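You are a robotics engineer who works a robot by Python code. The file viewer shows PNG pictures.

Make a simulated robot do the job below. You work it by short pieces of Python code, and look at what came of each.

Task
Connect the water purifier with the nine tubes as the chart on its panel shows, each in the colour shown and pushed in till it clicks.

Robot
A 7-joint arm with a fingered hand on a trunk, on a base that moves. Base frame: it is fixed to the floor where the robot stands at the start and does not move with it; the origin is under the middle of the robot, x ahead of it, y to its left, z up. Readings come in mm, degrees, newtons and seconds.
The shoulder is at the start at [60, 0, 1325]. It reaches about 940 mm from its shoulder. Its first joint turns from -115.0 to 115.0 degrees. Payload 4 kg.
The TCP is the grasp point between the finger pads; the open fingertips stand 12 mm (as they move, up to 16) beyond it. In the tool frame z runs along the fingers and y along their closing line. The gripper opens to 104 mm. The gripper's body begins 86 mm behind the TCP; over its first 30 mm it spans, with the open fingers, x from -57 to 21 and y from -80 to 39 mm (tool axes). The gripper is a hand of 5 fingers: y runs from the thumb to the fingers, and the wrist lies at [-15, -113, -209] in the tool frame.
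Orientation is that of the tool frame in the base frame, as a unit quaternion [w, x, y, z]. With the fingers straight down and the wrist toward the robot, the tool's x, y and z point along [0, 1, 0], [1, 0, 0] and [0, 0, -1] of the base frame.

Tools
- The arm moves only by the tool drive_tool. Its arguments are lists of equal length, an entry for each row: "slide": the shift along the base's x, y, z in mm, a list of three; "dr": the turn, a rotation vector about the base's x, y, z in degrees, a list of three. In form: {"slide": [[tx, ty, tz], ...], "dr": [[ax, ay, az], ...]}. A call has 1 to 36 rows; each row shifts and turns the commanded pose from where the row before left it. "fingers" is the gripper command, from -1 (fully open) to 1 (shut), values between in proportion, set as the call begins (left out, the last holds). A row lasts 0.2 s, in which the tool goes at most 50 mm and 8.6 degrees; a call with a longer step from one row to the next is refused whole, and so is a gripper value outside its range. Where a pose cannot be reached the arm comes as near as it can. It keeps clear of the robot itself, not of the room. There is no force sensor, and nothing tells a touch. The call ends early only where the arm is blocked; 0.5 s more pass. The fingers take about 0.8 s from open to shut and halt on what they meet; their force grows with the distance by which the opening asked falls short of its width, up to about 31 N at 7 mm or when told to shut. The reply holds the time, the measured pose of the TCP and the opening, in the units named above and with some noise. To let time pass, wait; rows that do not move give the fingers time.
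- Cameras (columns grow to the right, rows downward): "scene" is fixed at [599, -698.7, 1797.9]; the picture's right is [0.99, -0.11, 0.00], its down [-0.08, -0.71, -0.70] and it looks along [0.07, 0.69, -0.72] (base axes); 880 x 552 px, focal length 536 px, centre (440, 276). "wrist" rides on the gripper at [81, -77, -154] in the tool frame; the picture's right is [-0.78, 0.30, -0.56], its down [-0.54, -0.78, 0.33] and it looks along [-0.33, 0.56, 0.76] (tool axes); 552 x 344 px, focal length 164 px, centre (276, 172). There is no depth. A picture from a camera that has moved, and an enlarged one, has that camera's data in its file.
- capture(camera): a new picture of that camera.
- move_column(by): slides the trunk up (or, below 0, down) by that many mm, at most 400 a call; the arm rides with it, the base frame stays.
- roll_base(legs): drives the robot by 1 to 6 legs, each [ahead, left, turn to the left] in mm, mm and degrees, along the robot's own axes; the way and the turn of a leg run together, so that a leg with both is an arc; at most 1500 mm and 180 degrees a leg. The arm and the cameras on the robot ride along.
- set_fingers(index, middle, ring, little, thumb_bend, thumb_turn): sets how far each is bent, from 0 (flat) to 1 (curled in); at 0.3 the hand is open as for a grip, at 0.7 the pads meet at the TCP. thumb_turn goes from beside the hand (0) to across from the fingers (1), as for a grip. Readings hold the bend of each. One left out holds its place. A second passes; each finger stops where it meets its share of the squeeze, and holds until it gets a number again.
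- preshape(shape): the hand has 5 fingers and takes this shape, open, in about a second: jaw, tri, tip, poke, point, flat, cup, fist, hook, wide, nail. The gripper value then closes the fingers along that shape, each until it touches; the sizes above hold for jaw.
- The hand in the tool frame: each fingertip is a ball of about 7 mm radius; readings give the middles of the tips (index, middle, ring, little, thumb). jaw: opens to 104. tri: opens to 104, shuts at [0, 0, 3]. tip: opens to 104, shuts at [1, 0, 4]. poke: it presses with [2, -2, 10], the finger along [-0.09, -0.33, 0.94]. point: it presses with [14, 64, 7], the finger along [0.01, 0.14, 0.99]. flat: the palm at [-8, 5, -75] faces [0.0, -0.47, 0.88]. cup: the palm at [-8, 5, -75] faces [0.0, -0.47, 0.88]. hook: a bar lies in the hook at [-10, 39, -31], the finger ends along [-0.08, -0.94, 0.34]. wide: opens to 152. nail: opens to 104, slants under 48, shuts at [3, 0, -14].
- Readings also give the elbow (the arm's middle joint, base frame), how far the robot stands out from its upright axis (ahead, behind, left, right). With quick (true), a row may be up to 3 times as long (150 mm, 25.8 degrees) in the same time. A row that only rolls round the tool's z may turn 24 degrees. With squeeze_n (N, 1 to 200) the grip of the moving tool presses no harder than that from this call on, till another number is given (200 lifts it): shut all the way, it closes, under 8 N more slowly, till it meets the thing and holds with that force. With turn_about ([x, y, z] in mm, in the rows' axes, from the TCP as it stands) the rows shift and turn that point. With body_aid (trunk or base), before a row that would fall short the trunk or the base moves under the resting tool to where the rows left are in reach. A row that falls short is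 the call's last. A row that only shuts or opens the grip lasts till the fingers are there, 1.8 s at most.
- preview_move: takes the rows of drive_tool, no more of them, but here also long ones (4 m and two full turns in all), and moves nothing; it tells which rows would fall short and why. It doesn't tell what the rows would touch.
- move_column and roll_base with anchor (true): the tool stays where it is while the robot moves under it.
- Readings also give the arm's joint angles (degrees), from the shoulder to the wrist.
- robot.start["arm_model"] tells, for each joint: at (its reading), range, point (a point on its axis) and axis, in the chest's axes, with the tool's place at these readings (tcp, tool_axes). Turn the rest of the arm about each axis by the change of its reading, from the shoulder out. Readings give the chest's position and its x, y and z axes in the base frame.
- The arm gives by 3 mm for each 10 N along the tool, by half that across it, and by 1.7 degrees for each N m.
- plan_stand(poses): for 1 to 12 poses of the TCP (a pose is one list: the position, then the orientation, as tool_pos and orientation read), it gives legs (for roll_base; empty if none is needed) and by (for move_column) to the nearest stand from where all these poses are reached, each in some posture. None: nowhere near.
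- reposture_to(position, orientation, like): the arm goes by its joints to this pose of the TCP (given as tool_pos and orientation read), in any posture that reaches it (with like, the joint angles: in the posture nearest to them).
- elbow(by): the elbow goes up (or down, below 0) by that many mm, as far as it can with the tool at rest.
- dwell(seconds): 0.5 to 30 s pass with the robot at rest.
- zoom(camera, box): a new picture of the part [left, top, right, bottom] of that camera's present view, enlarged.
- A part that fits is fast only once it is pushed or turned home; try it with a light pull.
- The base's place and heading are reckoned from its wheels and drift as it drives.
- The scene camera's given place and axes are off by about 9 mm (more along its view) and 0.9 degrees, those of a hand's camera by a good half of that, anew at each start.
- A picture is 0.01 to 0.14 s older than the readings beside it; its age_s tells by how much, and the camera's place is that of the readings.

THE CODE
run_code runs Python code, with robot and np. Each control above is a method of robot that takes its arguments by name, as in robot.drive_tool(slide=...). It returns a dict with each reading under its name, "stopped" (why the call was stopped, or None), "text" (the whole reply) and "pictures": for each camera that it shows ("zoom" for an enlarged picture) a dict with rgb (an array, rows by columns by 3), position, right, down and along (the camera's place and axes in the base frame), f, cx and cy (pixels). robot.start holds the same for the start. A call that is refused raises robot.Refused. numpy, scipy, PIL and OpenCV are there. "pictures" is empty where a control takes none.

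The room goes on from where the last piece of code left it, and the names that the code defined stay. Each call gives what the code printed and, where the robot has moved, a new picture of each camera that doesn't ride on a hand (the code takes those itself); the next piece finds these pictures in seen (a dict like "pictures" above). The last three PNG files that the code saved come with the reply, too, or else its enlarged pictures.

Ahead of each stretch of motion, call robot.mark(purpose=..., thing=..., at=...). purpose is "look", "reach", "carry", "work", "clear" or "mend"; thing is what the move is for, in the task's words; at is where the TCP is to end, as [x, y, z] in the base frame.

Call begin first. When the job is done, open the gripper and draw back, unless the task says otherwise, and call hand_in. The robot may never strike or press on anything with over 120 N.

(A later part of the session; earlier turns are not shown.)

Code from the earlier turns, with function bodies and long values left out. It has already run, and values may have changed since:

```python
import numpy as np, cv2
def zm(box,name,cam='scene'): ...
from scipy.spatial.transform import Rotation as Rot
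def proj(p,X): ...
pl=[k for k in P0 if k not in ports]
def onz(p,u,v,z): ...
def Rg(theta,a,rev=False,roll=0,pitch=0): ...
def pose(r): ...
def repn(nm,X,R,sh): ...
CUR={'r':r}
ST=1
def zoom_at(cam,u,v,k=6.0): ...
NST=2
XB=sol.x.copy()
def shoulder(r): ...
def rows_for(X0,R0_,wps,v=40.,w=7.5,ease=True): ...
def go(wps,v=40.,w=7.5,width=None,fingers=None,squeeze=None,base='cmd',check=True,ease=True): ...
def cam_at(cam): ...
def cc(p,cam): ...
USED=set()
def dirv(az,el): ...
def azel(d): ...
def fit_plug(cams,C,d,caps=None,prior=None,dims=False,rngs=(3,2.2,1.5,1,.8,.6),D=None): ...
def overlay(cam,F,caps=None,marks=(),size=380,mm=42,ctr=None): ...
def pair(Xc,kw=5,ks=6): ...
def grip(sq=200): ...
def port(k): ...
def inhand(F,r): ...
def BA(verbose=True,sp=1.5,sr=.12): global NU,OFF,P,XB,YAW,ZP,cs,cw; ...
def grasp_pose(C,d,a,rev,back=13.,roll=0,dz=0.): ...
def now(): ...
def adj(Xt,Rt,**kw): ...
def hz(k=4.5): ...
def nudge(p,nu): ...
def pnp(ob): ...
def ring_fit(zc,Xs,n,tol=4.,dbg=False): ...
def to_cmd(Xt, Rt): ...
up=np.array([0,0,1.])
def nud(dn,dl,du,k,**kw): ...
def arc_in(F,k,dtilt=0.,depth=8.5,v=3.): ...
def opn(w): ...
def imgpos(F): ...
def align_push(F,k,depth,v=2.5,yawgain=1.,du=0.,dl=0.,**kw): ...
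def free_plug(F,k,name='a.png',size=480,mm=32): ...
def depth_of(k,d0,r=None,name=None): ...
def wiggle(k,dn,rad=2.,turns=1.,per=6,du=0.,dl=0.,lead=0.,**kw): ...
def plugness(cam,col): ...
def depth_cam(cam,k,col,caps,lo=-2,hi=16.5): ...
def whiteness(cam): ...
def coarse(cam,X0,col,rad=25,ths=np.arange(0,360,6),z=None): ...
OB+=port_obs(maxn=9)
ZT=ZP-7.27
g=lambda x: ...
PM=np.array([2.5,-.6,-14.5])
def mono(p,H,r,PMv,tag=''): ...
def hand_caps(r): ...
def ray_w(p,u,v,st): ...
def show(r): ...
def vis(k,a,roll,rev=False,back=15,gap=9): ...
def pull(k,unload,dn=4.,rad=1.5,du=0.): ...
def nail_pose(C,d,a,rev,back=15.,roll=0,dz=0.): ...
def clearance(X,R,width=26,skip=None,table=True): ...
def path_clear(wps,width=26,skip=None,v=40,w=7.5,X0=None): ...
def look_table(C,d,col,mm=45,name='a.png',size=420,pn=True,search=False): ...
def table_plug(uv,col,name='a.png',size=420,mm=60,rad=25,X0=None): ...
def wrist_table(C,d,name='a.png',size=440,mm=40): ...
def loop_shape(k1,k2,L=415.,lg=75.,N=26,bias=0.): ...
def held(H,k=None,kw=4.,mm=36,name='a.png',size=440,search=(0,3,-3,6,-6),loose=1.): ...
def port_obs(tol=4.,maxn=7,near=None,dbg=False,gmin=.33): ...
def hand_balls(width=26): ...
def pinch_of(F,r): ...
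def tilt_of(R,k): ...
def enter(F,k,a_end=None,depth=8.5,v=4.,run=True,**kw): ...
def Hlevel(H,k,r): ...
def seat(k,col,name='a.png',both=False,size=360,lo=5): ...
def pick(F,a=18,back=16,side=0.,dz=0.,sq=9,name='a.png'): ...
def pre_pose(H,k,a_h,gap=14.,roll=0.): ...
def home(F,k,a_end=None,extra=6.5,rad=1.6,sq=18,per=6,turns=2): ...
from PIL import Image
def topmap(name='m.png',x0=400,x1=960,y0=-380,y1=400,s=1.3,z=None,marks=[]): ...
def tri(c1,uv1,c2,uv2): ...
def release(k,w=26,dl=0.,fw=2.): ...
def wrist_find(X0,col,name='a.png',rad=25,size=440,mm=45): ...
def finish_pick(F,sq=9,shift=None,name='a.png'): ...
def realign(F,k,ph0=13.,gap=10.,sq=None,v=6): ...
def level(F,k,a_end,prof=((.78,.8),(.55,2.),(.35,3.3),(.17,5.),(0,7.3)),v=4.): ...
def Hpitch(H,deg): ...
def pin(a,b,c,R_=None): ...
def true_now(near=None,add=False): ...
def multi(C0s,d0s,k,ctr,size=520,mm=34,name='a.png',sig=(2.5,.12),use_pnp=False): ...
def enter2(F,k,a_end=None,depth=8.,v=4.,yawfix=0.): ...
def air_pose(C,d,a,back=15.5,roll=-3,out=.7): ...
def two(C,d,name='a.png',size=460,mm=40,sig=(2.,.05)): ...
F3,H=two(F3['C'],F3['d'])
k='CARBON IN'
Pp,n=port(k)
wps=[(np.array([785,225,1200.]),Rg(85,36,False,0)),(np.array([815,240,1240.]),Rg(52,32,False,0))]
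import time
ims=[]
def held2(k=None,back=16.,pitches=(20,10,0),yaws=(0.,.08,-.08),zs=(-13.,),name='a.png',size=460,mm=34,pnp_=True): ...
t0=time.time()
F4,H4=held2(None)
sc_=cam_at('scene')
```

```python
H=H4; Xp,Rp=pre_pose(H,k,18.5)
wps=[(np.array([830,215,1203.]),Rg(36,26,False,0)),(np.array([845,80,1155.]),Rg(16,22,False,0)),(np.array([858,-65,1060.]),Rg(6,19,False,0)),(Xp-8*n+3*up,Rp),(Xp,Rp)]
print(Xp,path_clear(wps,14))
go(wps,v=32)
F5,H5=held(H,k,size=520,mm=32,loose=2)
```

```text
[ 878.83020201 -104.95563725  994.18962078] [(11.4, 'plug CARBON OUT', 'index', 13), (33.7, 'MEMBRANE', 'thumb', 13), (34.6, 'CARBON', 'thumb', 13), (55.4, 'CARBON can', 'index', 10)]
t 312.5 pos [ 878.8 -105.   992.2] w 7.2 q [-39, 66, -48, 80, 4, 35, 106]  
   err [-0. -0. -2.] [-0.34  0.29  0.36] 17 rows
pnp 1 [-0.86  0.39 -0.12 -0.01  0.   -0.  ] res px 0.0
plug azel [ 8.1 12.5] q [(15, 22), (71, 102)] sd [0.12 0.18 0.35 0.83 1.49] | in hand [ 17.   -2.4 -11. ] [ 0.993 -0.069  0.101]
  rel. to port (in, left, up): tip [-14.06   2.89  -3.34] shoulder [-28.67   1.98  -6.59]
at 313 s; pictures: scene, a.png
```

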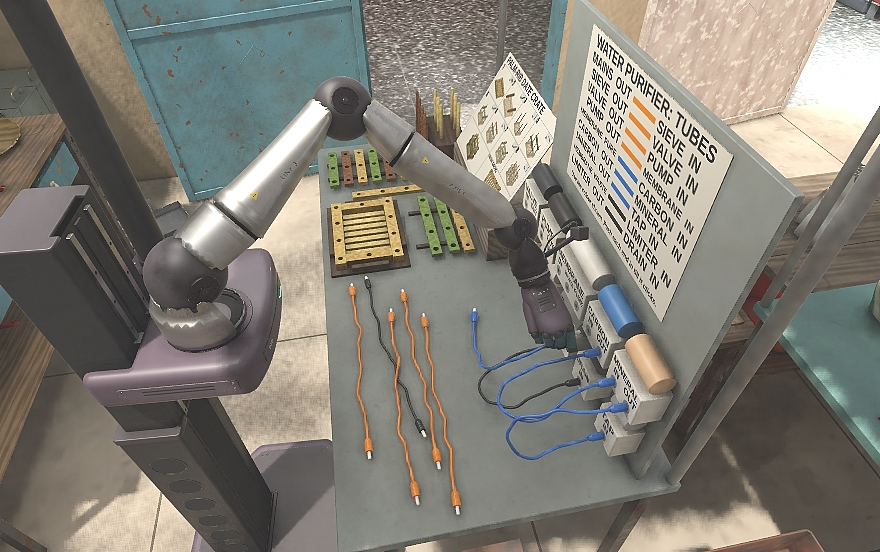

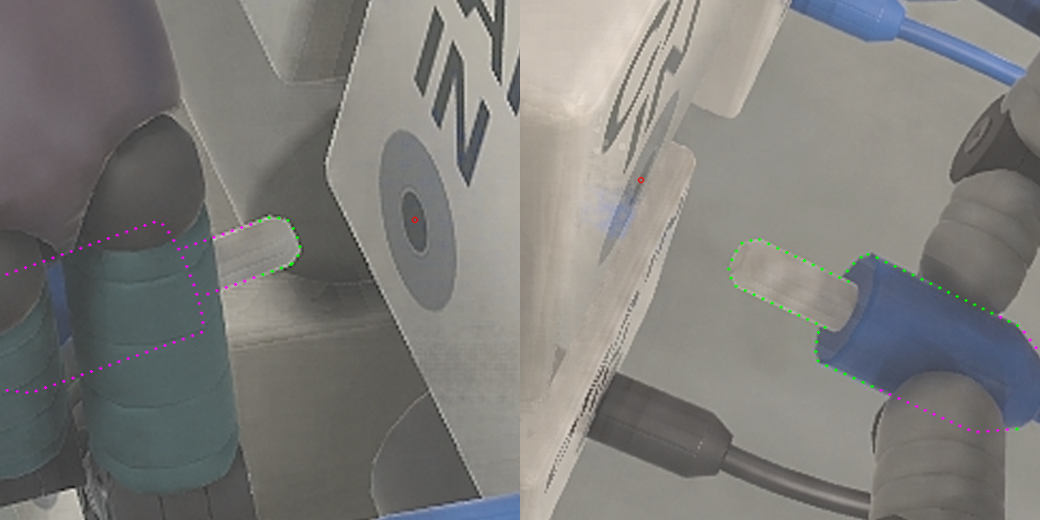

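```python
robot.mark(purpose='work',thing='push blue tube into CARBON IN',at=(Xp+29*n).round().tolist())
r=enter2(F5,k,a_end=26)
F6,H6=held(Hlevel(H5,k,r),k,search=(0,3,-3),loose=1.5,size=520,mm=30)
```

```text
clear at end [(2.1, 'plug CARBON OUT', 'index'), (13.4, 'MEMBRANE', 'thumb'), (13.9, 'CARBON', 'index')] home [(1.9, 'plug CARBON OUT', 'index'), (4.0, 'MEMBRANE', 'thumb')]
t 314.7 pos [ 898.7 -106.2 1002.1] w 7.1 q [-40, 67, -50, 81, 6, 30, 110]  
   err [-3.1 -2.  -2.3] [-0.41  0.68 -0.09] 9 rows
pnp 1 [ 0.46  0.85 -0.01 -0.   -0.01  0.  ] res px 0.0
plug azel [6.4 4. ] q [(15, 33), (65, 101)] sd [0.16 0.18 0.38 0.87 1.99] | in hand [14.  -1.7 -6.8] [ 0.93  -0.046  0.366]
  rel. to port (in, left, up): tip [ 4.13 -0.25 -0.12] shoulder [-10.83  -0.72  -1.17]
at 315 s; pictures: scene, a.png
```

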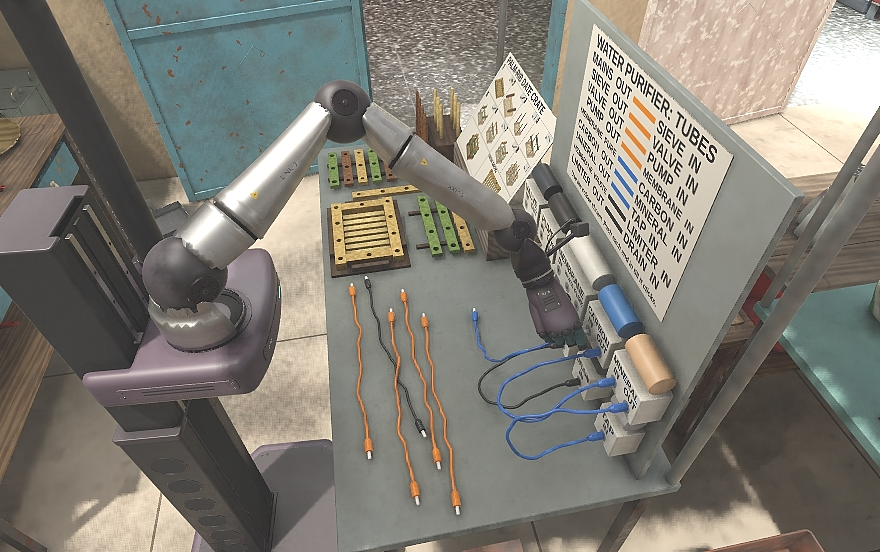

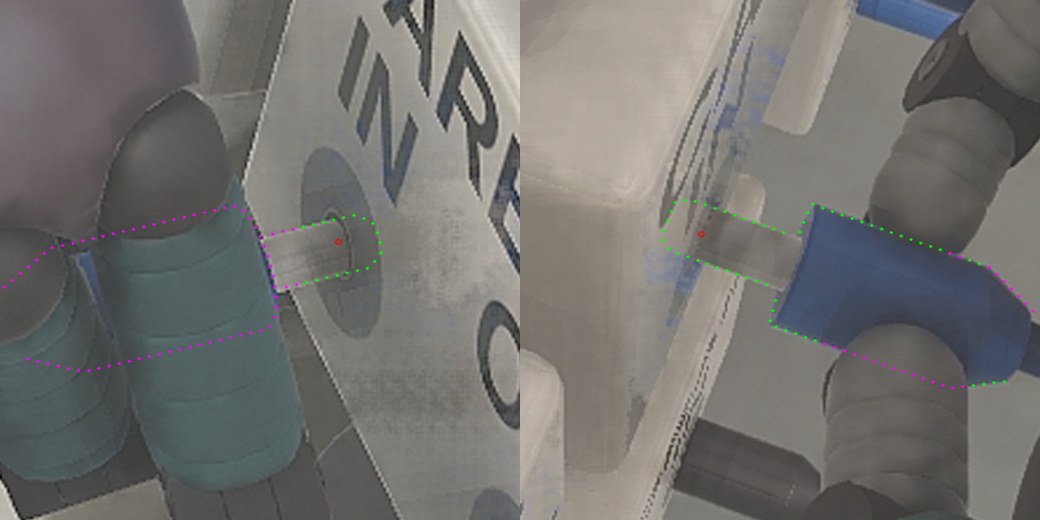

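```python
def home2(F,k,a_end=None,extra=6.,rad=1.4,sq=26,per=6,turns=2,lag=None,raise_=0.):
    Pp,n=port(k); l=np.cross(up,n); X,R=pose(CUR['t']); Q=pinch_of(F,CUR['t']); q=R.T@(Q-X); D=(F['C']-Pp)@n+15
    Xc,Rc=CUR['cmd']; lag=max(0,(Xc-np.array(CUR['m']['tool_pos']))@n) if lag is None else lag
    dt=0 if a_end is None else a_end-tilt_of(R,k); Rt=Rot.from_rotvec(-l*np.radians(dt)).as_matrix()@R; Q1=Pp+((Q-Pp)@n)*n+raise_*up
    X1,R1=to_cmd(Q1-Rt@q,Rt); X1=X1-lag*n; dn=14.5-D+extra; a_=np.radians(tilt_of(Rt,k)); du=-.6*5*np.sin(a_)*np.cos(a_)/(1+np.sin(a_)**2); N=per*turns
    pts=[(Xc+X1)/2,X1]+[X1+i/(N+1)*(dn*n+du*up)+rad*(np.cos(2*np.pi*i/per)*l+np.sin(2*np.pi*i/per)*up) for i in range(1,N+1)]+[X1+dn*n+du*up]
    sl=np.diff(np.array([Xc]+pts),axis=0); dr=sl*0; dr[:2]=np.degrees(Rot.from_matrix(R1@Rc.T).as_rotvec())/2
    print('clear at home',clearance(Q1-Rt@q+(14.5-D+3)*n,Rt,14,skip=k)[:3])
    r=robot.drive_tool(slide=sl.tolist(),dr=dr.tolist(),fingers=1,squeeze_n=sq); CUR['m']=r; CUR['cmd']=(pts[-1],R1); e=np.array(r['tool_pos'])-pts[-1]; print('t',r['clock'],'w',r['width'],'lag n,l,u',np.round([e@n,e@l,e@up],1),r['stopped']); return r
def gapview(k,name='b.png'):
    Pp,n=port(k); wc=cam_at('wrist'); u,v=proj(wc,Pp-4*n); a=robot.zoom(camera='wrist',box=[u-28,v-17.5,u+28,v+17.5])['pictures']['zoom']['rgb']
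    u,v=proj(cam_at('scene'),Pp-8*n); b=robot.zoom(camera='scene',box=[u-22,v-13.8,u+22,v+13.8])['pictures']['zoom']['rgb']
    Image.fromarray(np.hstack([np.array(Image.fromarray(b).resize((552,344))),np.array(Image.fromarray(a).resize((552,344)))])).save(name)
r=home2(F6,k,a_end=30,sq=28); res=seat(k,'B',name=None); gapview(k)
```

```text
clear at home [(2.2, 'plug CARBON OUT', 'middle'), (2.4, 'MEMBRANE', 'thumb'), (2.9, 'CARBON', 'index')]
t 318.0 w 7.1 lag n,l,u [-2.8 -0.6 -2.5] None
CARBON IN depth scene nan (0.00) wrist 13.62 (0.58)
at 318 s; pictures: scene, b.png
```

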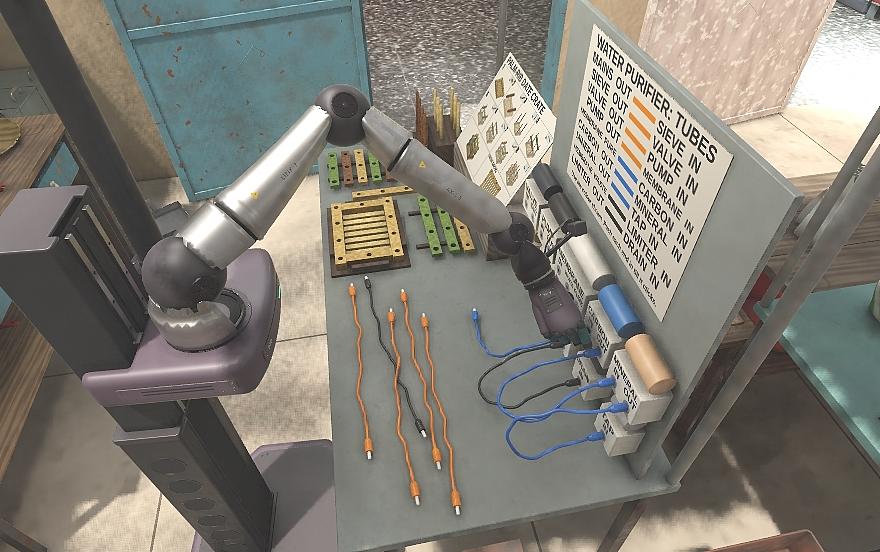

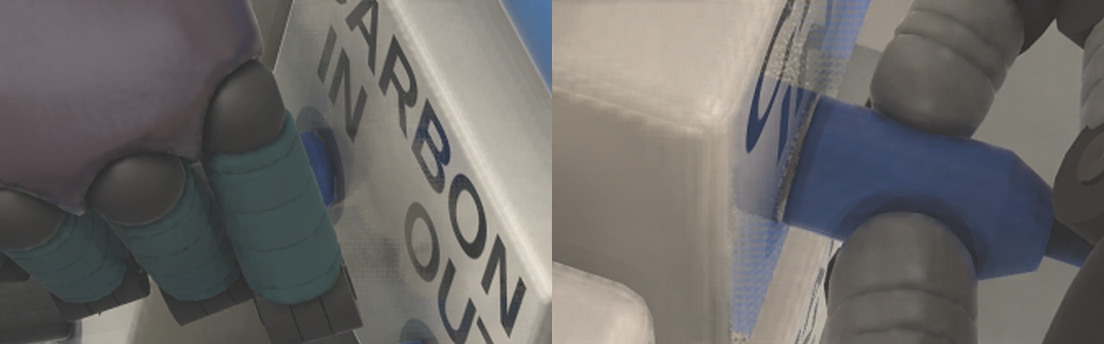

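```python
r=pull(k,4.5,4.5,rad=1.,du=.3); res=seat(k,'B',name=None); gapview(k)
Ff=table_plug((474,317),'B')
```

```text
t 320.0 w 6.3 lag n,l,u [ 1.8 -1.7 -2.1] None
CARBON IN depth scene 14.15 (0.50) wrist 13.82 (0.53)
plug [751.9 143.8 808.1] [86. -0.] [(53, 124)] 2.77
at 320 s; pictures: scene, b.png, a.png
```

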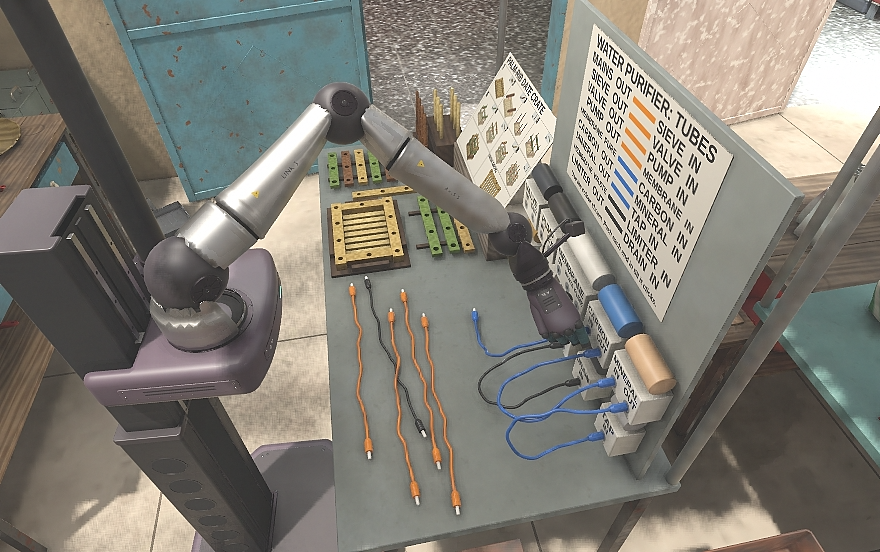

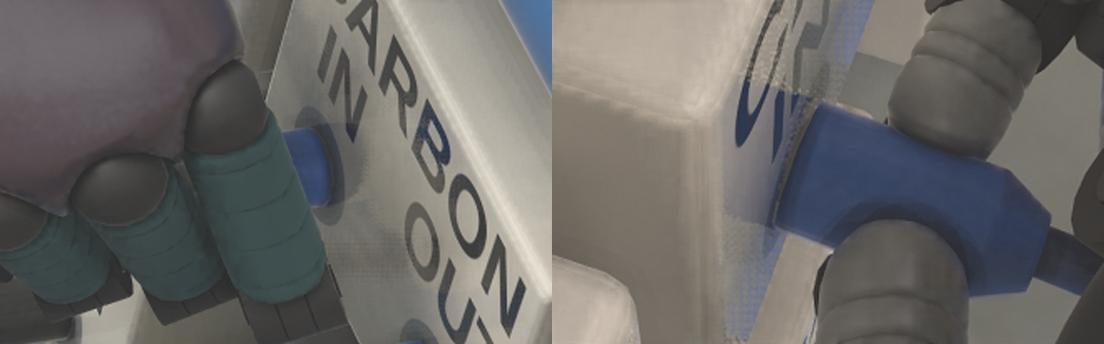

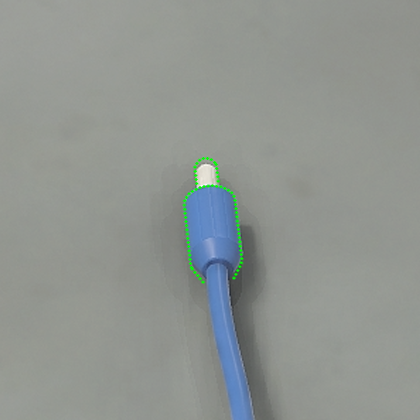

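```python
r=wiggle(k,-2.2,rad=.7,turns=.5,per=6,du=.2,lead=.4); res=seat(k,'B',name=None); gapview(k)
def lowz(C_,d_):  # height of the plug's lowest point over the table
    c=np.sqrt(1-d_[2]**2); return min((C_+14*d_)[2]-3*c, C_[2]-7.27*c, (C_-22*d_)[2]-7.27*c)-ZT
def rest_fit(C,d,cams,caps=None,els=(0,-6,-12),name='a.png',size=440,mm=45,sz=.3,sd=.15,offs=((0,0),)):
    best=None
    for el in els:
      for ds,dl_ in offs:
        d1=dirv(azel(d)[0],el); C1=C+ds*d+dl_*np.cross(up,d); ray=C1-cams[0]['position']; C1=C1-ray/ray[2]*lowz(C1,d1)
        F=fit_plug(cams,C1,d1,caps,lambda C_,d_:np.r_[lowz(C_,d_)/sz,(d_-d1)/sd],rngs=(2.2,1.5,1,.6)); F['s']=sum(a for a,b in F['q'])
        if best is None or F['s']>best['s']: best=F
    F=best; print('plug',F['C'].round(1),np.round(azel(F['d']),1),F['q'])
    if name: Image.fromarray(np.hstack([overlay(c,F,caps,size=size,mm=mm) for c in cams])).save(name)
    return F
Fs=Ff['cams']; Ff=rest_fit(Ff['C'],Ff['d'],Fs)
```

```text
t 320.9 w 6.3 lag n,l,u [ 4.4  0.1 -1.9] None
CARBON IN depth scene 14.08 (0.53) wrist 14.13 (0.49)
plug [751.9 143.  808. ] [85.9 -7.7] [(70, 114)]
at 321 s; pictures: scene, b.png, a.png
```

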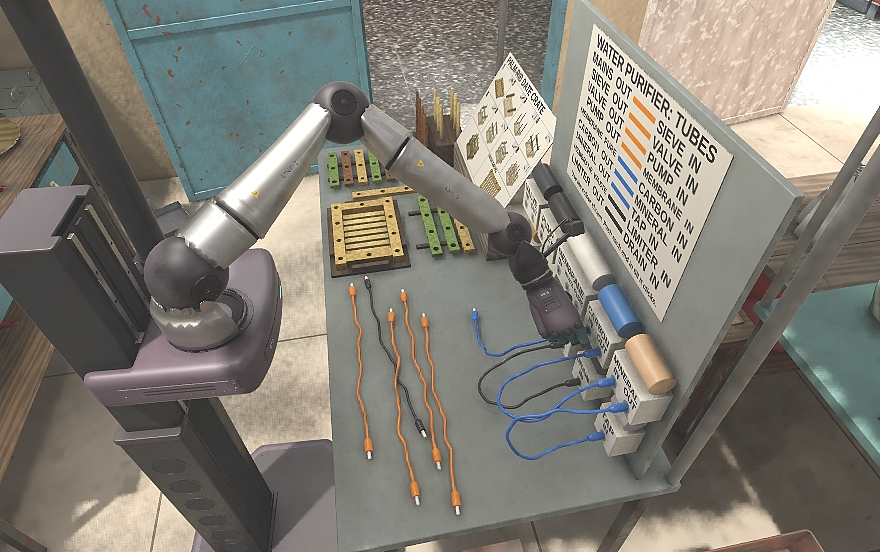

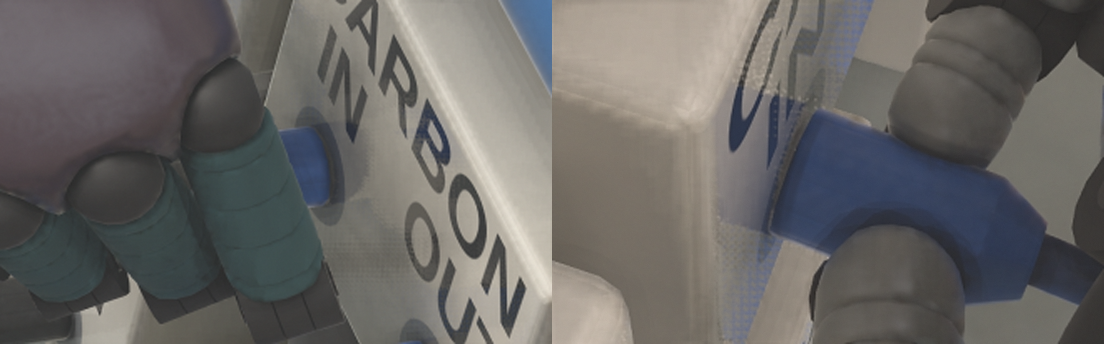

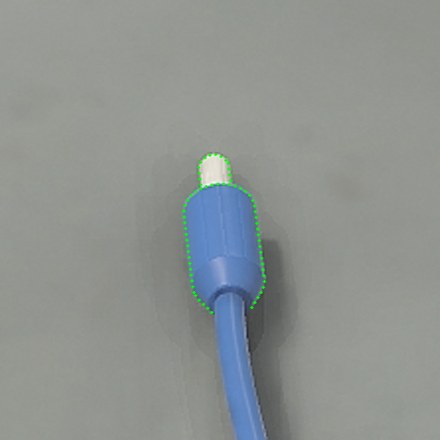

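```python
USED.add(k)
Xg,Rgr=air_pose(Ff['C'],Ff['d'],14,back=16,out=.5); print(Xg,(Xg+Rgr@PM)[2]-ZT)
w0=release(k,21,dl=1.5,fw=3.5)
robot.mark(purpose='reach',thing='blue tube (second end, for MEMBRANE PURE)',at=Xg.round().tolist())
wps=[w0,(np.array([825,-10,1020.]),Rg(30,24,False,0)),(np.array([760,110,900.]),Rg(78,16,False,-2)),(Xg+[0,0,30],Rgr)]
print(path_clear(wps,skip=k))
go(wps,v=36,width=26)
def wcam(C): 
    r=now(); CUR['t']=r; return [cc(zoom_at('wrist',*proj(cam_at('wrist'),C),k=4),'wrist')],hand_caps(r)
cams,caps=wcam(Ff['C']-5*Ff['d'])
F2=rest_fit(Ff['C'],Ff['d'],cams,caps,els=(azel(Ff['d'])[1],),sz=.6,sd=.04,offs=((0,0),(-3,0),(3,0),(0,3),(0,-3))); seat(k,'B',name='b.png')
```

```text
[752.1673858  128.06168627 796.00562461] 9.818374866107206
t 321.8 pos [ 907.2 -101.4 1003.8] w 22.5 q [-42, 69, -52, 83, 7, 24, 114]  
   err [-0.6 -0.3 -2.5] [-0.54 -0.03  0.12] 1 rows
[(8.1, 'plug CARBON OUT', 'index', 0), (12.6, 'MEMBRANE', 'thumb', 0), (13.3, 'CARBON', 'index', 0), (39.5, 'table', 'ring', 14)]
t 325.4 pos [751.  126.8 824.3] w 25.9 q [-56, 79, -37, 101, -14, -32, 81]  
   err [-1.2 -1.3 -1.7] [-0.09 -0.45  0.22] 15 rows
plug [751.9 144.8 808.1] [85.4 -7.9] [(95, 131)]
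code55:16: RuntimeWarning: invalid value encountered in scalar divide
  out=np.array(out); w_=np.clip(out-.7*out.max(),0,None)*(abs(ds-ds[out.argmax()])<1.5); return float((w_*ds).sum()/w_.sum()),float(out.max())
CARBON IN depth scene 14.43 (0.82) wrist nan (0.00)
at 325 s; pictures: scene, a.png, b.png
```

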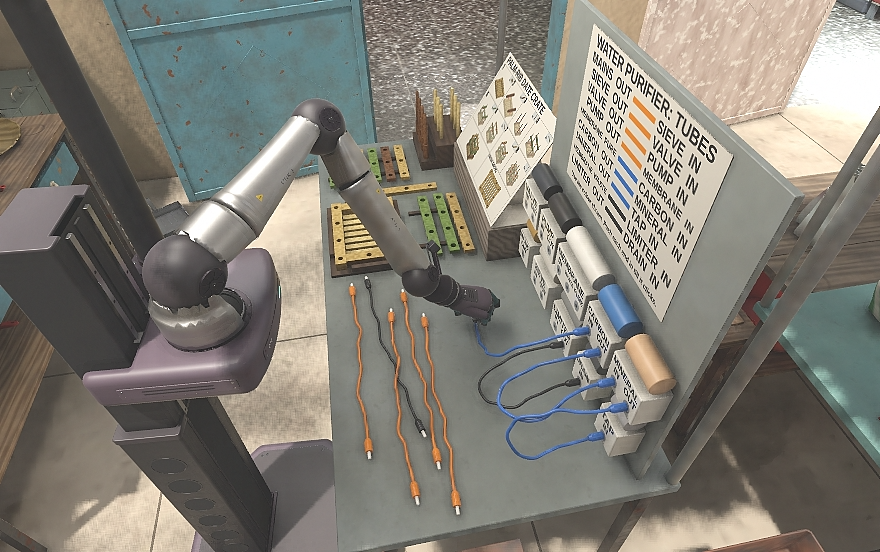

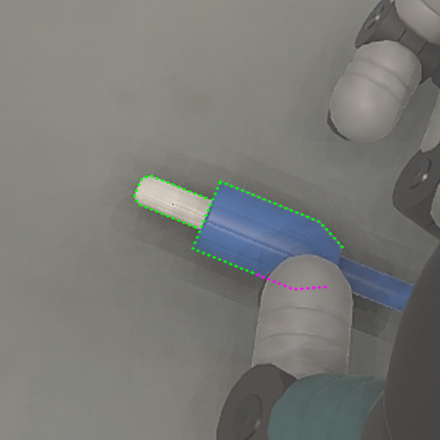

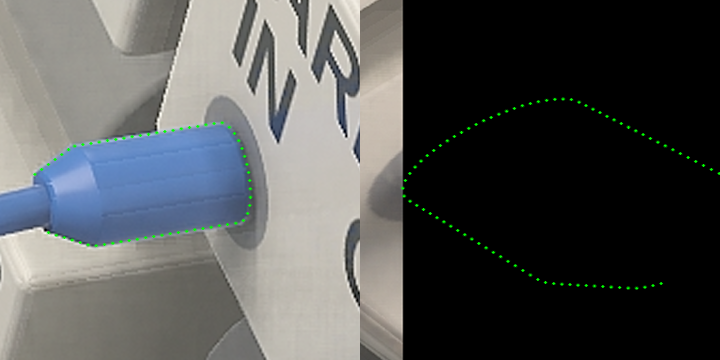

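```python
def pick2(F,a=14,back=16.,side=0.,sq=22,name='a.png',zmin=9.):
    Xg,Rgr=air_pose(F['C'],F['d'],a,back=back,out=.3); Xg[2]+=max(0,ZT+zmin-(Xg+Rgr@PM)[2]); lg=np.cross(up,F['d']); Xc,Rc=to_cmd(Xg+side*lg,Rgr)
    go([(Xc+[0,0,10],Rc),(Xc,Rc)],v=11,w=5); r=grip(9)
    if sq>9: r=grip(sq)
    p0=a-azel(F['d'])[1]; return held2(None,back=back,pitches=(p0,),yaws=(0,-.1,.08),name=name,pnp_=False,size=400)
F3,H=pick2(F2,14,16.5)
```

```text
t 326.8 pos [752.9 126.5 795.3] w 25.9 q [-55, 83, -36, 97, -12, -32, 80]  
   err [-0.3 -1.3 -2.7] [ 0.06 -0.19  0.54] 5 rows
t 328.5 pos [752.9 126.4 795.2] w 9.4 q [-55, 83, -36, 97, -12, -32, 80]  
   tips [3.3, 10.8, -14.7] [2.9, -13.5, -15.4]
t 329.2 pos [752.9 126.4 795.1] w 7.6 q [-55, 83, -36, 97, -12, -32, 80]  
   tips [3.0, 10.3, -14.2] [3.2, -12.6, -15.5]
azel [ 87.4 -10.3] [(0, 0), (97, 119)] in hand [17.7 -0.9 -7.3] [ 0.912 -0.039  0.409] pitch 24.2 axis pt [  2.4  -0.2 -14.1] back 16.8
at 329 s; pictures: scene, a.png
```

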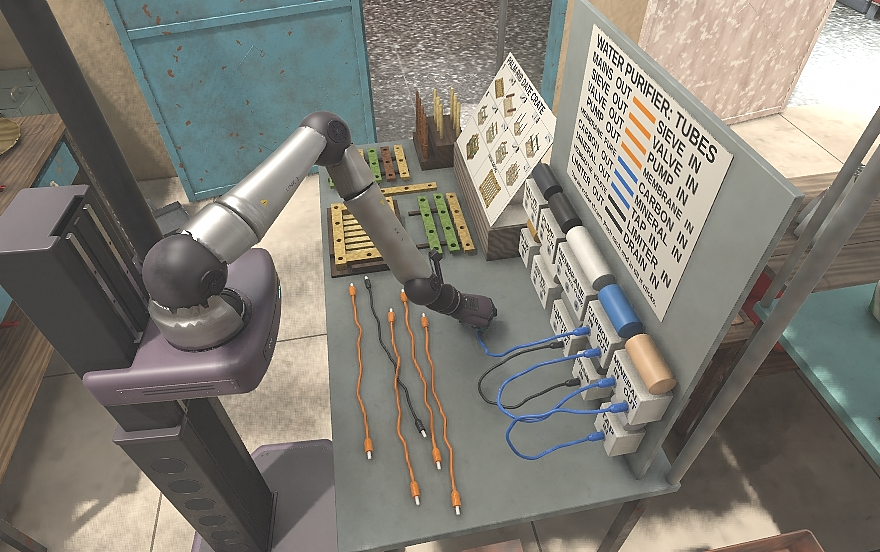

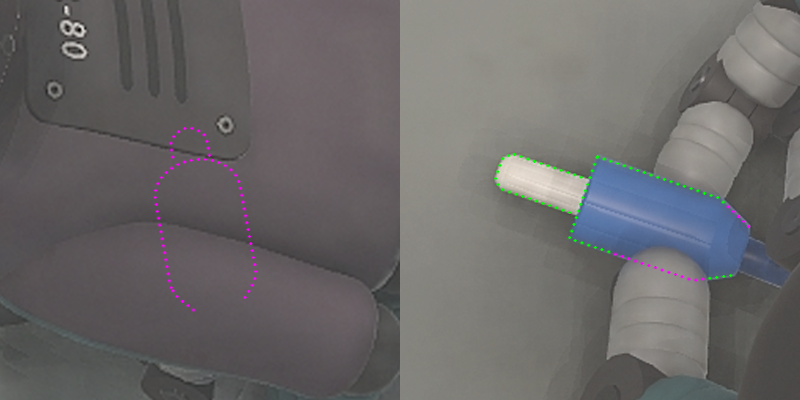

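```python
k='MEMBRANE PURE'; Pp,n=port(k); l=np.cross(up,n); Xp,Rp=pre_pose(H,k,26)
robot.mark(purpose='carry',thing='blue tube to MEMBRANE PURE',at=Xp.round().tolist())
Xc,Rc=CUR['cmd']
wps=[(Xc+[0,-2,18],Rc),(np.array([770,85,910.]),Rg(62,24,False,-2)),(np.array([828,0,985.]),Rg(22,27,False,0)),(Xp-8*n,Rp),(Xp,Rp)]
print(Xp,path_clear(wps,14))
go(wps,v=30)
F5,H5=held2(k,back=16.8,pitches=(24,14,4),yaws=(0,.08),size=500)
```

```text
[ 873.51940535  -42.11127875 1000.46570256] [(21.5, 'table', 'ring', 0), (23.5, 'plug CARBON IN', 'index', 13), (35.5, 'MEMBRANE', 'thumb', 13), (38.6, 'CARBON', 'index', 13)]
t 332.5 pos [874.  -44.9 998. ] w 7.8 q [-51, 71, -57, 83, 14, 34, 112]  
   err [ 0.5 -2.8 -2.5] [-0.61  0.08  0.47] 14 rows
pnp 3 [ 0.35  0.48 -0.82  0.05 -0.01  0.01] res px 0.4
azel [4.7 4.3] [(46, 71), (73, 109)] in hand [18.6 -1.1 -9.2] [ 0.929 -0.032  0.368] pitch 21.6 axis pt [  2.9  -0.6 -15.4] back 16.9
  rel. to port: tip [-13.25   0.34   0.01] shoulder [-28.21   0.31  -1.12]
at 333 s; pictures: scene, a.png
```

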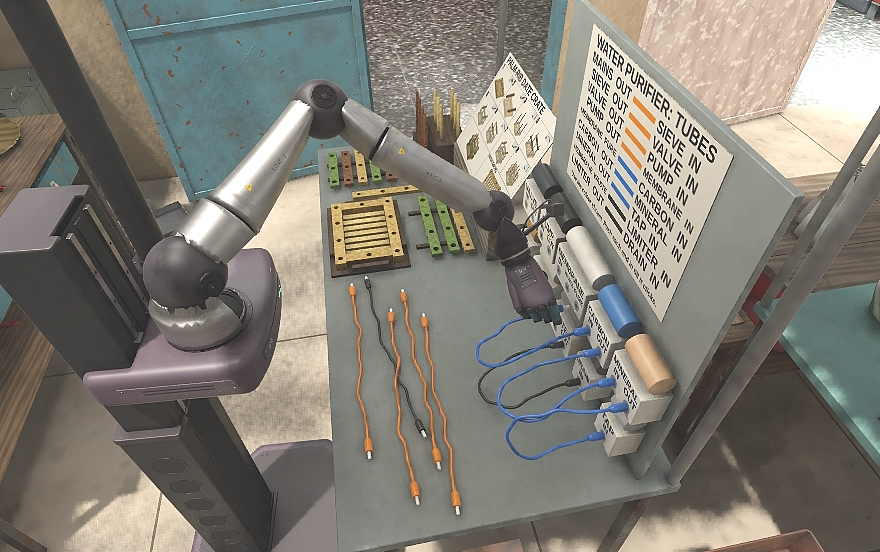

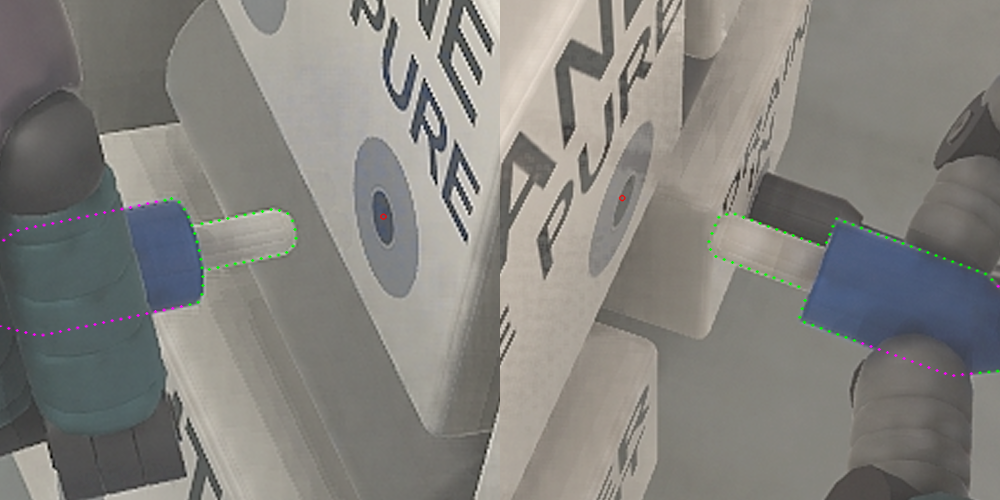

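```python
robot.mark(purpose='work',thing='push blue tube into MEMBRANE PURE',at=(Xp+29*n).round().tolist())
r=enter2(F5,k,a_end=27)
F6,H6=held(Hlevel(H5,k,r),k,search=(0,3,-3),loose=1.5,size=460,mm=30)
```

```text
clear at end [(13.8, 'MEMBRANE', 'thumb'), (13.8, 'plug CARBON IN', 'index'), (16.7, 'CARBON', 'index')] home [(4.4, 'MEMBRANE', 'thumb'), (7.6, 'CARBON', 'index')]
t 334.4 pos [892.7 -41.7 999.7] w 7.8 q [-49, 72, -57, 79, 15, 36, 112]  
   err [-2.2 -1.  -3.2] [-0.29  0.11  0.32] 8 rows
pnp 1 [-0.03  0.2   0.03 -0.   -0.   -0.  ] res px 0.0
plug azel [4. 1.] q [(36, 68), (73, 120)] sd [0.14 0.09 0.19 0.53 1.09] | in hand [17.5 -0.9 -8.3] [ 0.899 -0.022  0.438]
  rel. to port (in, left, up): tip [ 4.62 -0.81  0.99] shoulder [-10.38  -0.67   0.73]
at 334 s; pictures: scene, a.png
```

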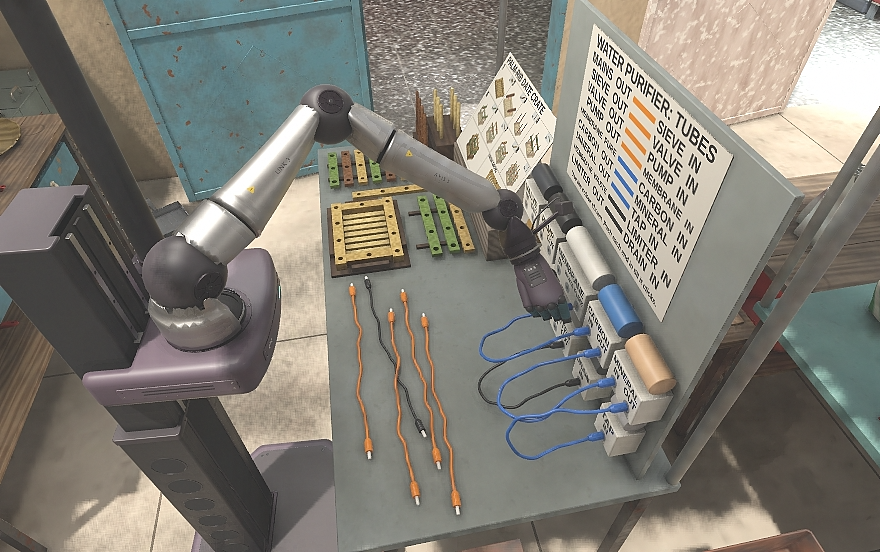

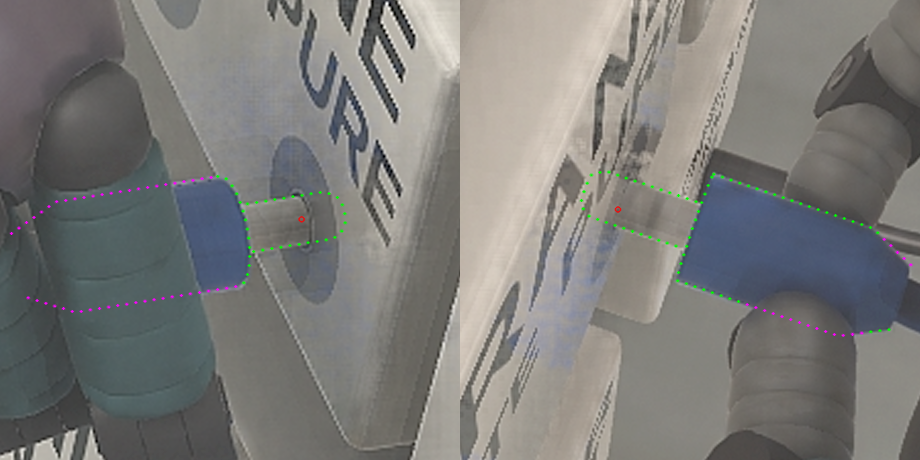

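```python
def home3(F,k,a_end=None,extra=6.,rad=1.4,sq=27,per=6,turns=2,lag=None):
    Pp,n=port(k); l=np.cross(up,n); X,R=pose(CUR['t']); Q=pinch_of(F,CUR['t']); q=R.T@(Q-X); D=(F['C']-Pp)@n+15
    Pe=F['C']+F['d']*(((Pp-F['C'])@n+min(D,4)/2)/(F['d']@n))
    Xc,Rc=CUR['cmd']; lag=max(0,(Xc-np.array(CUR['m']['tool_pos']))@n) if lag is None else lag
    dt=0 if a_end is None else a_end-tilt_of(R,k); Rt=Rot.from_rotvec(-l*np.radians(dt)).as_matrix()@R; Q1=Pe+((Q-Pe)@n)*n
    X1,R1=to_cmd(Q1-Rt@q,Rt); X1=X1-lag*n; dn=14.5-D+extra; a_=np.radians(tilt_of(Rt,k)); du=-.6*5*np.sin(a_)*np.cos(a_)/(1+np.sin(a_)**2); N=per*turns
    pts=[(Xc+X1)/2,X1]+[X1+i/(N+1)*(dn*n+du*up)+rad*(np.cos(2*np.pi*i/per)*l+np.sin(2*np.pi*i/per)*up) for i in range(1,N+1)]+[X1+dn*n+du*up]
    sl=np.diff(np.array([Xc]+pts),axis=0); dr=sl*0; dr[:2]=np.degrees(Rot.from_matrix(R1@Rc.T).as_rotvec())/2
    print('clear at home',clearance(Q1-Rt@q+(14.5-D+3)*n,Rt,14,skip=k)[:3])
    r=robot.drive_tool(slide=sl.tolist(),dr=dr.tolist(),fingers=1,squeeze_n=sq); CUR['m']=r; CUR['cmd']=(pts[-1],R1); e=np.array(r['tool_pos'])-pts[-1]; print('t',r['clock'],'w',r['width'],'lag n,l,u',np.round([e@n,e@l,e@up],1),r['stopped']); return r
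r=home3(F6,k,a_end=29); res=seat(k,'B',name=None); gapview(k)
```

```text
clear at home [(3.8, 'MEMBRANE', 'thumb'), (6.9, 'CARBON', 'index'), (12.6, 'plug CARBON IN', 'index')]
t 337.7 w 7.8 lag n,l,u [-5.  -1.3 -3.8] None
MEMBRANE PURE depth scene 14.79 (0.37) wrist 14.49 (0.49)
at 338 s; pictures: scene, b.png
```

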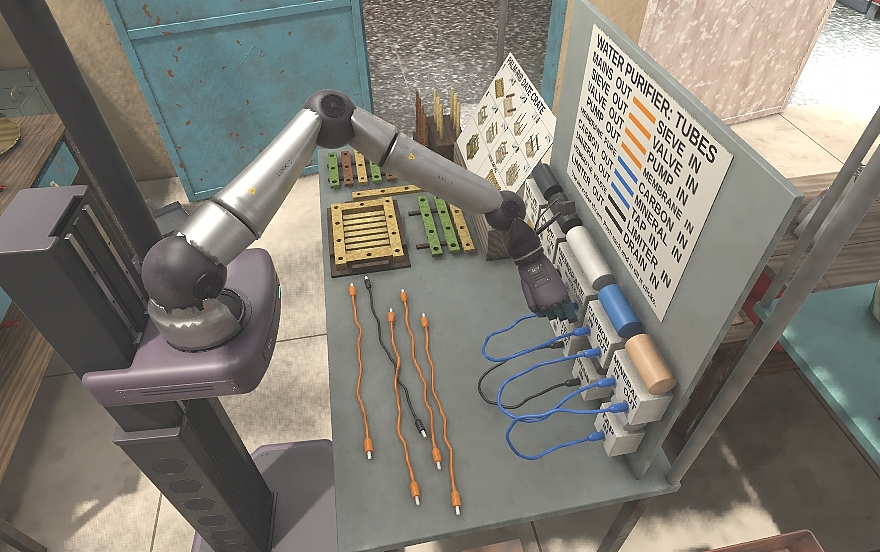

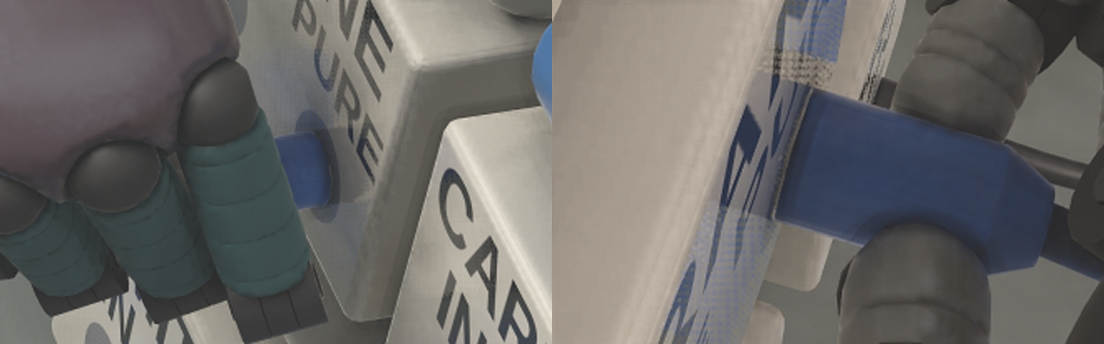

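```python
r=pull(k,6.5,4.5,rad=1.,du=-.3); res=seat(k,'B',name=None); gapview(k); topmap()
```

```text
t 339.4 w 7.7 lag n,l,u [ 2.2 -1.4 -2.4] None
MEMBRANE PURE depth scene 14.44 (0.54) wrist 13.61 (0.57)
at 339 s; pictures: scene, b.png, m.png
```

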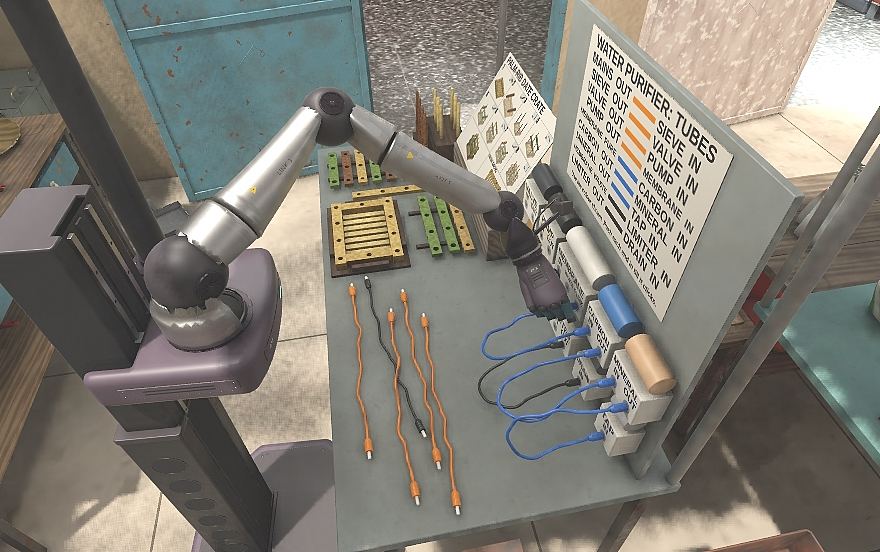

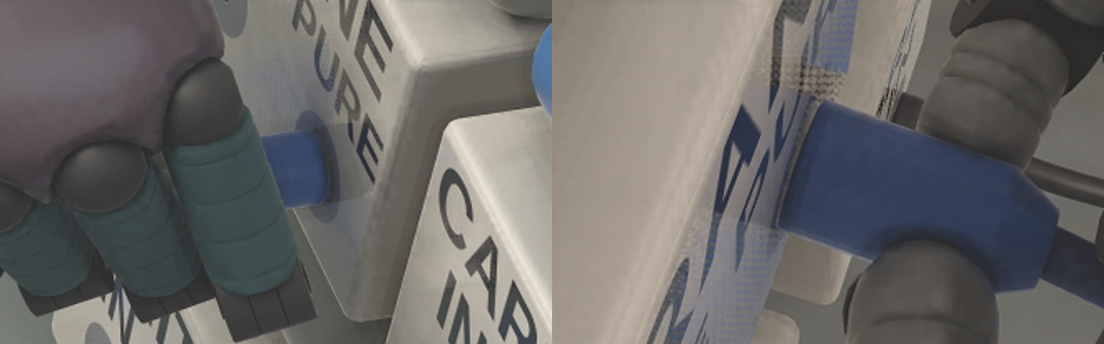

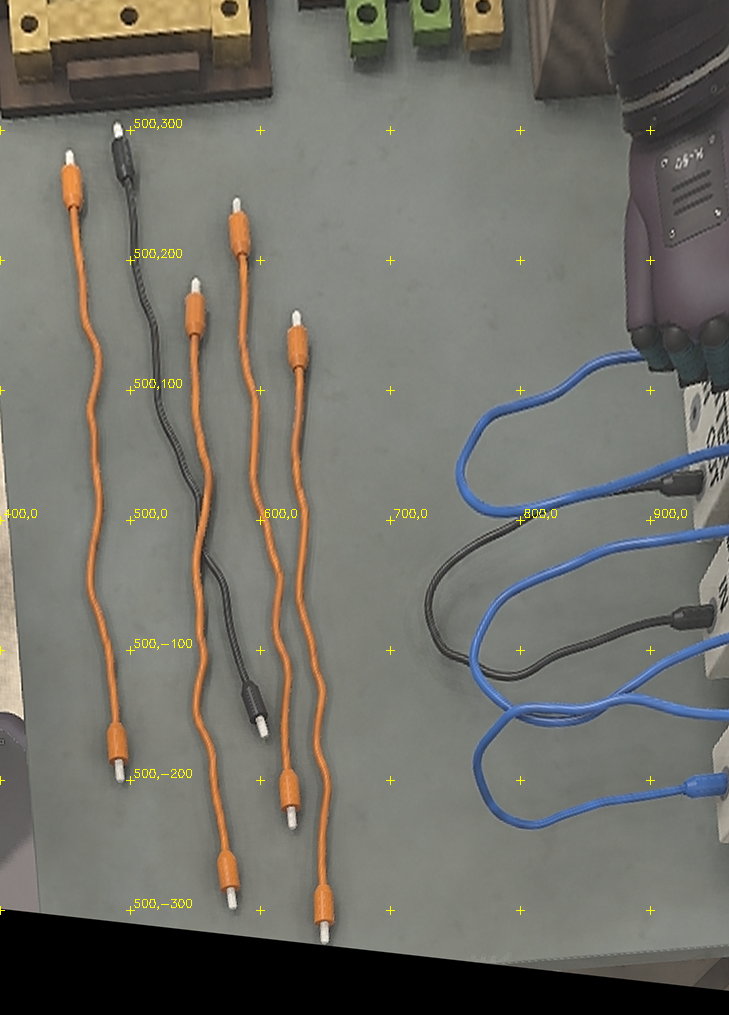

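```python
USED.add(k)
print(robot.start['arm_model']); print(OFF,ST,NST,len(OB))
```

```text
{'at': [-42.41, -12.4, -92.17, 93.68, 18.14, 63.15, -57.47], 'range': [[-112.0, 112.0], [-18.0, 155.0], [-147.0, 147.0], [2.0, 152.0], [-164.0, 164.0], [-115.0, 115.0], [-172.0, 172.0]], 'point': [[59.6, 0.3, -99.9], [59.6, 0.3, 0.1], [42.9, -14.9, 102.7], [4.0, -50.4, 342.0], [77.4, -134.6, 334.1], [233.4, -313.5, 317.3], [275.6, -313.6, 261.4]], 'axis': [[0.0003, -0.0002, -1.0], [-0.6744, 0.7384, -0.0004], [-0.1589, -0.1447, 0.9766], [0.7461, 0.6302, 0.2148], [0.6555, -0.7519, -0.0705], [0.6726, 0.5387, 0.5074], [0.6025, -0.0006, -0.7981]], 'slides': [False, False, False, False, False, False, False], 'tcp': [347.0, -298.7, 108.1], 'tool_axes': [[-0.0005, 1.0, -0.0011], [1.0, 0.0005, 0.0009], [0.0009, -0.0011, -1.0]]}
[[ 1.80885019 -2.23981047 -0.19658382]
 [ 0.          0.          0.        ]] 1 2 164
at 339 s; pictures: none, as the robot has not moved
```

```python
def ins_pose(k,a=30,back=16):
    Pp,n=port(k); R=Rg(azel(n)[0],a,False,0); return Pp-back*n-R@PM,R
def tp(x,y,th,a=15):
    R=Rg(th,a,False,-3); return np.array([x,y,ZT+9])-R@PM,R
tests={'MAINS':[ins_pose('MAINS OUT',32)],'VALVE IN':[ins_pose('VALVE IN',34)],
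 'O1near':[(np.array([600,-100,950.]),Rg(-45,20)),tp(490,-165,-88)],
 'K1far':[(np.array([650,200,950.]),Rg(60,20)),tp(495,272,98)],
 'O2far':[(np.array([650,150,950.]),Rg(60,20)),tp(550,155,90)],
 'land':[(np.array([650,100,950.]),Rg(90,20)),tp(475,110,192)],
 'land2':[(np.array([650,100,950.]),Rg(90,20)),tp(480,20,185)]}
def pv(wps,sh,X0=None):
    X,R=CUR['cmd']; sl=[];dr=[]
    for a,b in [(X+[-40,0,30],R)]+[(np.array(a)-sh,b) for a,b in wps]:
        sl.append((a-X).tolist()); dr.append(np.degrees(Rot.from_matrix(b@R.T).as_rotvec()).tolist()); X,R=a,b
    return robot.preview_move(slide=sl,dr=dr)['text'].split('\n')[0][:150]
sh0=shoulder(CUR['m'])
for d_ in ([-30,150,0],[-50,190,0],[-60,170,0]):
    d_=np.array(d_,float); print('==',d_)
    for nm,w_ in tests.items():
        print('   ',pv(w_,d_),end=' | '); repn(nm,*w_[-1],sh0+d_)
```

```text
== [-30. 150.   0.]
    every row is in reach | MAINS 628.0 45 0 [-31.  82.  -0.  52. 119. -56. -12.]
    every row is in reach | VALVE IN 603.0 42 0 [-33.  66.   0.  61. 122. -61. -17.]
    every row is in reach | O1near 473.0 27 7 [ 28.  74.   6.  95. 137. -54.  17.]
    every row is in reach | K1far 311.0 25 0 [-40.  78.   0. 127.  11. -67.  29.]
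    every row is in reach | O2far 311.0 25 0 [ -7.  78.   0. 127.  -8. -67.  18.]
    every row is in reach | land 414.0 34 0 [  10.   72.    0.  107. -130.  -43.   23.]
    every row is in reach | land2 433.0 26 -3 [  24.   73.   -3.  103. -138.  -47.   24.]
== [-50. 190.   0.]
    every row is in reach | MAINS 626.0 47 0 [-26.  82.   0.  53. 117. -53. -13.]
    every row is in reach | VALVE IN 600.0 44 0 [-28.  65.   0.  62. 120. -58. -18.]
    every row is in reach | O1near 503.0 28 7 [ 31.  75.   6.  88. 136. -58.  12.]
    every row is in reach | K1far 307.0 24 0 [-27.  78.   0. 128.   1. -69.  23.]
    every row is in reach | O2far 323.0 27 0 [  4.  76.  -0. 125. -17. -63.  14.]
    every row is in reach | land 438.0 25 0 [  16.   72.   -0.  103. -139.  -46.   27.]
    every row is in reach | land2 464.0 27 -10 [  23.   74.   -9.   97. -137.  -55.   23.]
== [-60. 170.   0.]
    every row is in reach | MAINS 643.0 44 0 [-28.  85.  -0.  46. 120. -56. -17.]
    every row is in reach | VALVE IN 618.0 42 0 [-30.  68.  -0.  56. 122. -60. -21.]
    every row is in reach | O1near 503.0 25 7 [ 28.  75.   6.  88. 139. -59.  13.]
    every row is in reach | K1far 319.0 26 0 [-31.  77.  -0. 126.   4. -65.  25.]
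    every row is in reach | O2far 329.0 28 0 [ -1.  76.  -0. 124. -13. -61.  16.]
    every row is in reach | land 442.0 28 0 [  12.   73.    0.  102. -136.  -46.   28.]
    every row is in reach | land2 463.0 26 -7 [  22.   73.   -6.   97. -138.  -53.   26.]
at 339 s; pictures: scene
```

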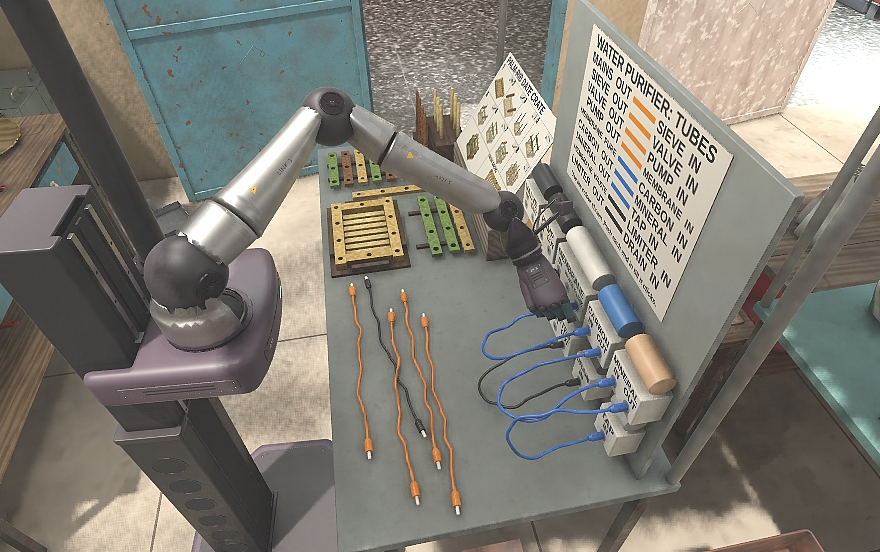

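```python
print(len(XB),len(pl))
Ff=table_plug((368,447),'O')
Xg,Rgr=air_pose(Ff['C'],Ff['d'],18,back=16.5,out=.3); print(Xg)
Xc,Rc=CUR['cmd']; w0=(Xc-14*n+30*up,Rc)
wps=[w0,(np.array([780,-60,1060.]),Rg(-15,26,False,0)),(np.array([600,-130,980.]),Rg(-58,22,False,-1)),(np.array([500,-160,880.]),Rg(-82,18,False,-3)),(Xg+[0,0,30],Rgr)]
print(path_clear(wps,skip=k))
sl_,dr=rows_for(Xc,Rc,wps,38); print(len(sl_)); print(robot.preview_move(slide=sl_.tolist(),dr=dr.tolist())['text'])
```

```text
110 36
plug [ 491.9 -187.7  808.1] [-85.3   0. ] [(88, 138)] 2.79
[ 489.4222288  -173.40746912  793.84381329]
[(13.4, 'plug CARBON IN', 'index', 0), (15.8, 'MEMBRANE', 'thumb', 0), (19.1, 'CARBON', 'index', 0), (35.0, 'table', 'ring', 15)]
17
every row is in reach
fingertips at the last pose, as now bent (base frame): [[480.0, -175.0, 836.0], [492.0, -149.0, 874.0], [492.0, -129.0, 875.0], [493.0, -117.0, 876.0], [503.0, -172.0, 836.0]]
at 339 s; pictures: scene, a.png
```

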